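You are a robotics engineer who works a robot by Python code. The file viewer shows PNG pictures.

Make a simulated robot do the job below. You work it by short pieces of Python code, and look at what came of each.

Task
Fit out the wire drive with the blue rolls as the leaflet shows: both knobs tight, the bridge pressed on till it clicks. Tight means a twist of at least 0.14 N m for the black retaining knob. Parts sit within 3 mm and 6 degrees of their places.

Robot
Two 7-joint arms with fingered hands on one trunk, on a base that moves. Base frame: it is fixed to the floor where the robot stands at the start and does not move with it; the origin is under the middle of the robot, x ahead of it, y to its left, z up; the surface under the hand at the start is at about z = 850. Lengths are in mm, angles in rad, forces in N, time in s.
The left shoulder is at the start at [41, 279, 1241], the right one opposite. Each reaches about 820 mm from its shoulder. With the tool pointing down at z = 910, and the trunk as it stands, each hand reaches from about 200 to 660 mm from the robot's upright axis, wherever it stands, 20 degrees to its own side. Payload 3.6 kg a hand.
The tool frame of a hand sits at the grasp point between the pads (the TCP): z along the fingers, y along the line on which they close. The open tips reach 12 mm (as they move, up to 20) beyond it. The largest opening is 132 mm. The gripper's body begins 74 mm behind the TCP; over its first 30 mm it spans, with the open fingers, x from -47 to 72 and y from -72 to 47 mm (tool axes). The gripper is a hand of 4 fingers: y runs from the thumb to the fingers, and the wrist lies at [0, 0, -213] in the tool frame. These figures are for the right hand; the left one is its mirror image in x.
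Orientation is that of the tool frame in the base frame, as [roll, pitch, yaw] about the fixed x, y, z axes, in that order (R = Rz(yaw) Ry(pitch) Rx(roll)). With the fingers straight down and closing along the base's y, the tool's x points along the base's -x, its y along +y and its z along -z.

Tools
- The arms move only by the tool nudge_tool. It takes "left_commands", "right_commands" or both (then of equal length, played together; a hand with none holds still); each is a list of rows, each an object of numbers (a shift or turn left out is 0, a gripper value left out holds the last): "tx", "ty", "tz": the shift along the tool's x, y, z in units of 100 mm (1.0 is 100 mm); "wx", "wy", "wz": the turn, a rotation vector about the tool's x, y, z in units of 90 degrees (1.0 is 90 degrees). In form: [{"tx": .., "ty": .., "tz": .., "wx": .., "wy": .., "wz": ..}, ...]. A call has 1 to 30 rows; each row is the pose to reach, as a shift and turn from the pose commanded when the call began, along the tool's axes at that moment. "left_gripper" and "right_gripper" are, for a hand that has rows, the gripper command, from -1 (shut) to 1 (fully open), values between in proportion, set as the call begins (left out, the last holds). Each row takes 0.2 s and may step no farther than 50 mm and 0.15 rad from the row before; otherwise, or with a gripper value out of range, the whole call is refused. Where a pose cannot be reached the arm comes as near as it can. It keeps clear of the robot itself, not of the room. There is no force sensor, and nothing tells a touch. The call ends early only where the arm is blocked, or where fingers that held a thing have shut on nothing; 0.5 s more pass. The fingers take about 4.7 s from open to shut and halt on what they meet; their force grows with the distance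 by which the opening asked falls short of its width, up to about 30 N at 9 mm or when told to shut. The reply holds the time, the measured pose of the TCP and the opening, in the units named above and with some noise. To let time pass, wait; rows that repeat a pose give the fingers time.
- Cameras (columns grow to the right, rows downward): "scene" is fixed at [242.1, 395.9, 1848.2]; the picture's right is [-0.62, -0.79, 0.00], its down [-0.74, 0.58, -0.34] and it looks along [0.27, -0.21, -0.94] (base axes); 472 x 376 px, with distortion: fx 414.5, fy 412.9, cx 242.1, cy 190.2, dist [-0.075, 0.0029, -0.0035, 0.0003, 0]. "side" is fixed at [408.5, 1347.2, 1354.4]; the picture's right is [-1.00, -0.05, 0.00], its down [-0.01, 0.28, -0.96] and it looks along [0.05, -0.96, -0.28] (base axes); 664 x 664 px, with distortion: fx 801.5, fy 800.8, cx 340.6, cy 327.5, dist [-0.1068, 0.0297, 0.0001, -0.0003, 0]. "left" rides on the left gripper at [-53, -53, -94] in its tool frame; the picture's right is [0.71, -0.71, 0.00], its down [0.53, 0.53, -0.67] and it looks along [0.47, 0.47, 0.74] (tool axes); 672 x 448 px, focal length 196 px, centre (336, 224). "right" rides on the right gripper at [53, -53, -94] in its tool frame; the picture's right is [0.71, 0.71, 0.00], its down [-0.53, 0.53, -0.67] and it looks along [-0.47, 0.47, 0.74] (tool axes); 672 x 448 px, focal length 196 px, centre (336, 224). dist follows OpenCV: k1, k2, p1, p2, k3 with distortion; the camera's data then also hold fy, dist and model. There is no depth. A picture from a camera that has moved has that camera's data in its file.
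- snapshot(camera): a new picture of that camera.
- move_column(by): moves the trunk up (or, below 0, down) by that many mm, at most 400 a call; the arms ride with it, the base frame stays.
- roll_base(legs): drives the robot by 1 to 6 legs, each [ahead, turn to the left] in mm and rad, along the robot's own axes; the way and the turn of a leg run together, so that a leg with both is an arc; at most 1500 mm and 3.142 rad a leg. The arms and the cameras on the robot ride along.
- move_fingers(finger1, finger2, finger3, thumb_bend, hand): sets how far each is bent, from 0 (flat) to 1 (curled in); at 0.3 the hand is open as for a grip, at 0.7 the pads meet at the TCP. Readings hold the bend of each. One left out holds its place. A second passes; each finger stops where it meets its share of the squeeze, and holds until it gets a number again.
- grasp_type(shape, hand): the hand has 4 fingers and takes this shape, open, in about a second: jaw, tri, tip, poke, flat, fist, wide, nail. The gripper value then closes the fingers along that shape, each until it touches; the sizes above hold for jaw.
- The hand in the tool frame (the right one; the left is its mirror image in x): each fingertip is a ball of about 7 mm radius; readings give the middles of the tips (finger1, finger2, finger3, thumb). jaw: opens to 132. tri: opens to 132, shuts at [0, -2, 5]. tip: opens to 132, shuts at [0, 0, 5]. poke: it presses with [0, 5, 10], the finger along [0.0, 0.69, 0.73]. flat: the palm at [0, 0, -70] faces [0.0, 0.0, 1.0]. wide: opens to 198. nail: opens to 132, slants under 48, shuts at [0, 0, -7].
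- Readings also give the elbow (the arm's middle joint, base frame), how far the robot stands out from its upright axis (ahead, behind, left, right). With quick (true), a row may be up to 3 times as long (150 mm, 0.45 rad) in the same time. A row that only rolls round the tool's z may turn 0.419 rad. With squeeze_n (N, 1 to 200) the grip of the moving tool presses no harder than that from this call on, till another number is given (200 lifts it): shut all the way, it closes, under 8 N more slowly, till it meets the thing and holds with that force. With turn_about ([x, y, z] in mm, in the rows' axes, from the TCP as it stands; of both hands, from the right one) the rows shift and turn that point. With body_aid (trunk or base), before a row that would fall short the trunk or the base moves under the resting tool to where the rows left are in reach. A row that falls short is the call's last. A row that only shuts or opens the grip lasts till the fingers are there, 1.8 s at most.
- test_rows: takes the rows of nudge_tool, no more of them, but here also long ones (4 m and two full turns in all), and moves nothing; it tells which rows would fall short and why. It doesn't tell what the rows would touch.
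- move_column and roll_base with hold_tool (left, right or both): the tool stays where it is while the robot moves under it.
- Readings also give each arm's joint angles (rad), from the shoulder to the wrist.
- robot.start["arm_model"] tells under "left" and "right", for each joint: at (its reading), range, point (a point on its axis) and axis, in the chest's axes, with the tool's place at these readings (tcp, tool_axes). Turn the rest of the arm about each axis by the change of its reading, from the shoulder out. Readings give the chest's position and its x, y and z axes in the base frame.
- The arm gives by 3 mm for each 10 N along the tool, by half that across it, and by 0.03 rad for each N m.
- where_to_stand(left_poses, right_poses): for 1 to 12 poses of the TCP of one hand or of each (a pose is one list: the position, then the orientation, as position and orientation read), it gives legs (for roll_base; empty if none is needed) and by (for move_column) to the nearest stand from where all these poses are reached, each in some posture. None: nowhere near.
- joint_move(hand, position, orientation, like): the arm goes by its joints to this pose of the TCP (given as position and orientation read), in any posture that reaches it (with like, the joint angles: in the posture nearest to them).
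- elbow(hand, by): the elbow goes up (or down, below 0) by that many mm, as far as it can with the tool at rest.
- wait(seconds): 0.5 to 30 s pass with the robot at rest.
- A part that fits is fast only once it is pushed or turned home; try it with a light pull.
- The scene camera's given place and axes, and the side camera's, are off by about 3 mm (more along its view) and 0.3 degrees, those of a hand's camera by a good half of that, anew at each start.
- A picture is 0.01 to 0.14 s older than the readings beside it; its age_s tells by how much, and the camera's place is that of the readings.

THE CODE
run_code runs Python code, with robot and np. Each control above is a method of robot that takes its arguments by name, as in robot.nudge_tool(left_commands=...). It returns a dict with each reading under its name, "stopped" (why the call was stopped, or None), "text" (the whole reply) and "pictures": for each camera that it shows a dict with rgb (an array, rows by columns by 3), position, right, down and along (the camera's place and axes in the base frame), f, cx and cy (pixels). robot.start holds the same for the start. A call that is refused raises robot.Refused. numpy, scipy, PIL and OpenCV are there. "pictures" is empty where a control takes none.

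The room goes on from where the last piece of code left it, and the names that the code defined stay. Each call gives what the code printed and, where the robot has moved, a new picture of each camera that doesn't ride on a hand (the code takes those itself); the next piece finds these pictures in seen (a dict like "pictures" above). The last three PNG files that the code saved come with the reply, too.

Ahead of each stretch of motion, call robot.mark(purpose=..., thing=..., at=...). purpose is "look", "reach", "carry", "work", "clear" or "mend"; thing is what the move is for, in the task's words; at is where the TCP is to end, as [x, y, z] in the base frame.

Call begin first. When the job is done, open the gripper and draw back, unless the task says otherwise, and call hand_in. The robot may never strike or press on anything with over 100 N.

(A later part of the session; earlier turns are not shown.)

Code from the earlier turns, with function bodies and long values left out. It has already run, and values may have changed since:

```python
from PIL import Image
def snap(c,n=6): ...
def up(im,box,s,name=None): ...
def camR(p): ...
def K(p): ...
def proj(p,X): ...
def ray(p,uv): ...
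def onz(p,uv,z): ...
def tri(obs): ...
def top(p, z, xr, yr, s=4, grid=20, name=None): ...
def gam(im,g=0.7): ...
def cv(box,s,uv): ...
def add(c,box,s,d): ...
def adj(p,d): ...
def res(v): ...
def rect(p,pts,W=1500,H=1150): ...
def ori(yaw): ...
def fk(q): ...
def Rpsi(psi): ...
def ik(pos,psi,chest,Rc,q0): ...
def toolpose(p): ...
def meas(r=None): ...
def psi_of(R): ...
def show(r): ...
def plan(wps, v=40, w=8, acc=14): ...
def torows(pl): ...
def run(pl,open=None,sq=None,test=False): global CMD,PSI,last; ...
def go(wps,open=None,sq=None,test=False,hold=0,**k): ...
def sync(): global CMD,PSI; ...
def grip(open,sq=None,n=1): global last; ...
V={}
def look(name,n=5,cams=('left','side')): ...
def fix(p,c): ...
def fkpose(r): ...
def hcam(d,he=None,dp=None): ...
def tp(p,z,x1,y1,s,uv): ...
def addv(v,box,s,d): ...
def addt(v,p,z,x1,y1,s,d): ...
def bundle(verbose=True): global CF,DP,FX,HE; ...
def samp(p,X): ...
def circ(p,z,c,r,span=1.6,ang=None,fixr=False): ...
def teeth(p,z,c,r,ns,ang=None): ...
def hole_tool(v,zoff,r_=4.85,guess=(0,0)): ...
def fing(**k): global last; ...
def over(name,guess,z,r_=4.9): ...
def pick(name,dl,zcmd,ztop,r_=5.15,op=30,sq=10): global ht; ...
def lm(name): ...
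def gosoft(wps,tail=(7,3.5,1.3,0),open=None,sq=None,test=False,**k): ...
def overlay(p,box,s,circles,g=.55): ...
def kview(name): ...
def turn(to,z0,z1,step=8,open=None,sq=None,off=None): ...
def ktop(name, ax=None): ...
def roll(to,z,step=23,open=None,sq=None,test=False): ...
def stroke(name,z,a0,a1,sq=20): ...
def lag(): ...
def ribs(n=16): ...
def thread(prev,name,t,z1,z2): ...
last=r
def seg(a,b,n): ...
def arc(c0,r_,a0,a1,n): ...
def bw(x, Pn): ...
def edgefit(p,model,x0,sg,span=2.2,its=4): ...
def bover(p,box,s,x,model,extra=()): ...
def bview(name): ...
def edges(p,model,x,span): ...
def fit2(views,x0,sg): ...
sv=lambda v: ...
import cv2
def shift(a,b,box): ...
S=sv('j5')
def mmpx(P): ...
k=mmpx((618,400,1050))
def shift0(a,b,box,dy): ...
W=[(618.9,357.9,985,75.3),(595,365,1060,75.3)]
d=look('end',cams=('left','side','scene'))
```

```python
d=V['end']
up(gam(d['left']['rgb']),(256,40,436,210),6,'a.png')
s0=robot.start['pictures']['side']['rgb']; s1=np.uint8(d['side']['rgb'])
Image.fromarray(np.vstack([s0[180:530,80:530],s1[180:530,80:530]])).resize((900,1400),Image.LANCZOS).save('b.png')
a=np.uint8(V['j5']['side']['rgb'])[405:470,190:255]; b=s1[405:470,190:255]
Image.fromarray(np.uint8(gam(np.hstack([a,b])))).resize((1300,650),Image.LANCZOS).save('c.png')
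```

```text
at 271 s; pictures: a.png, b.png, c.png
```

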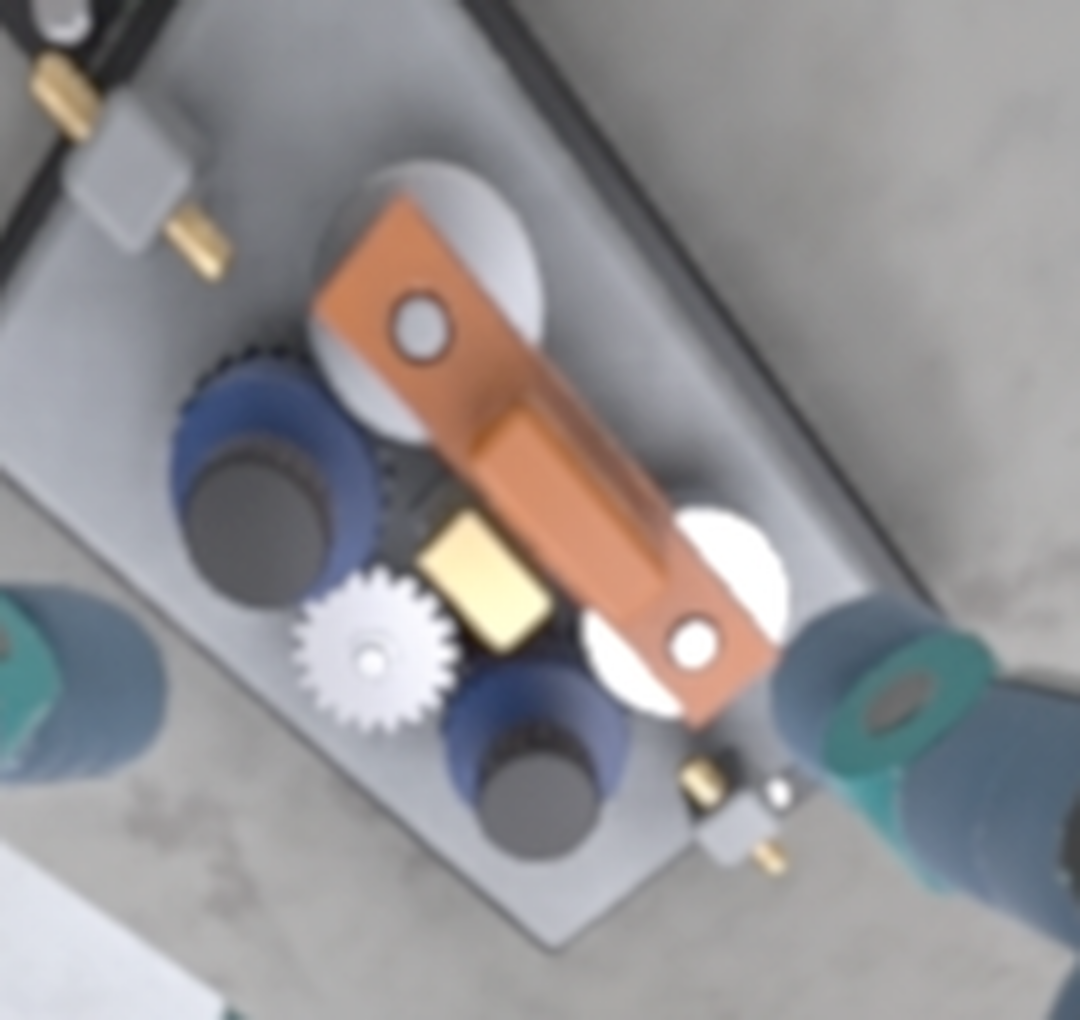

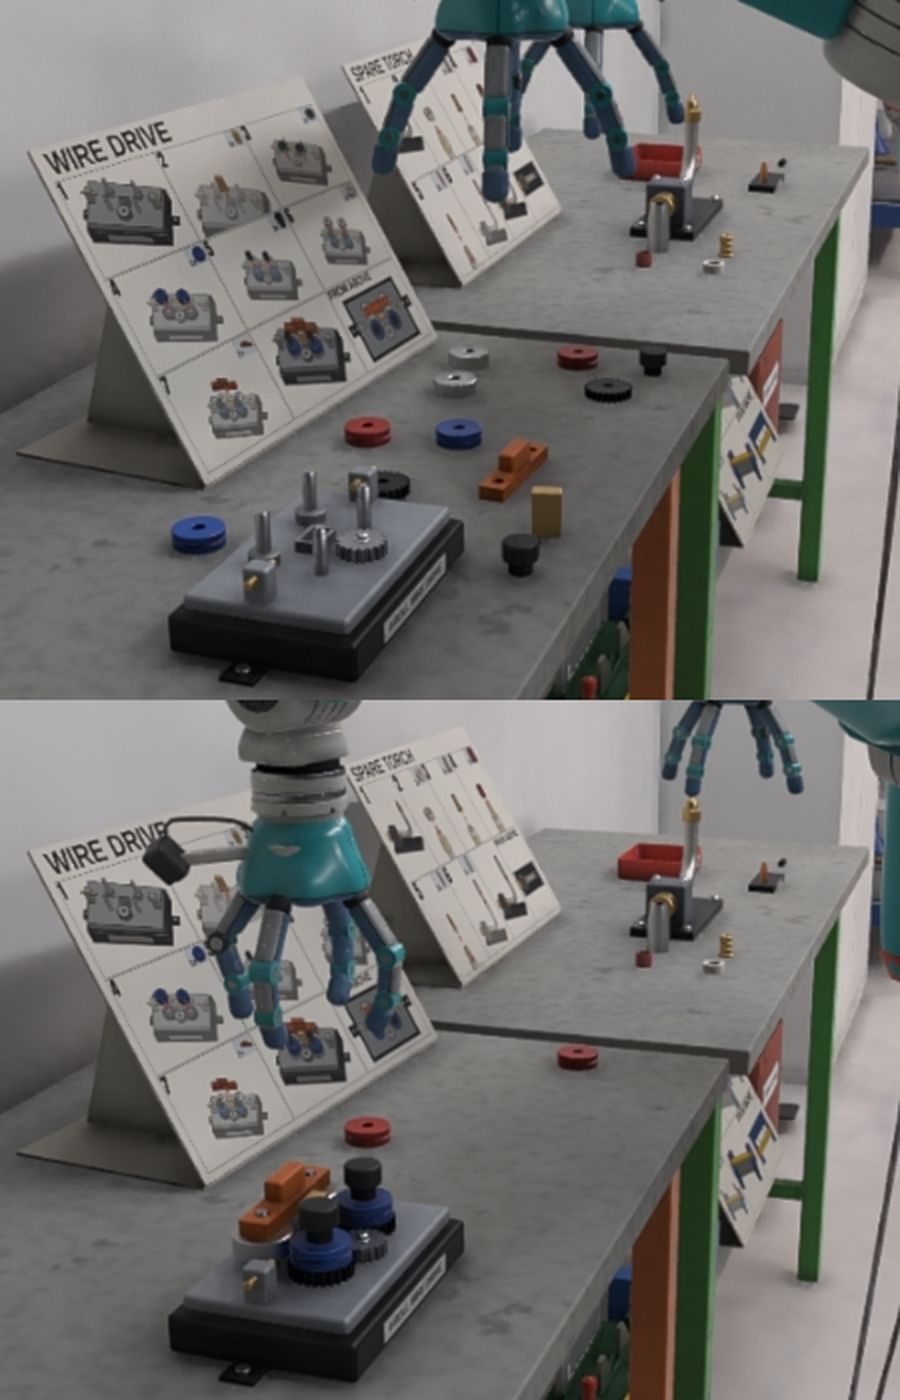

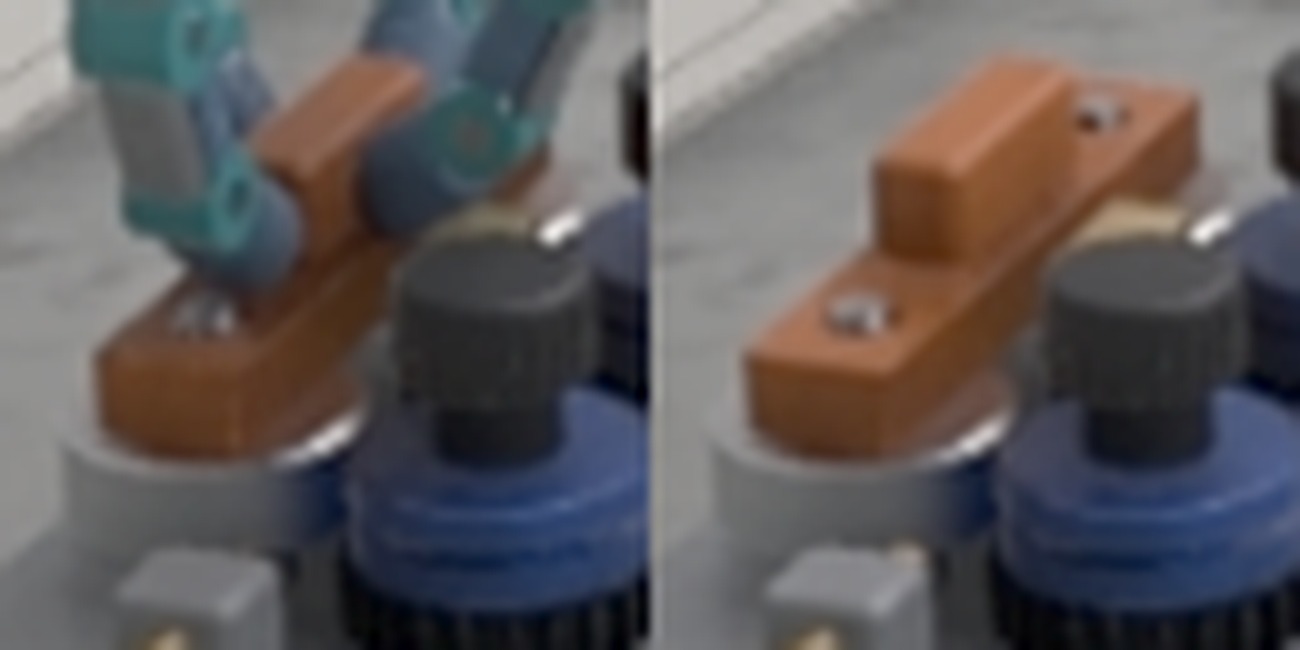

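Request:
hand_in()

```text
Handed in.
```

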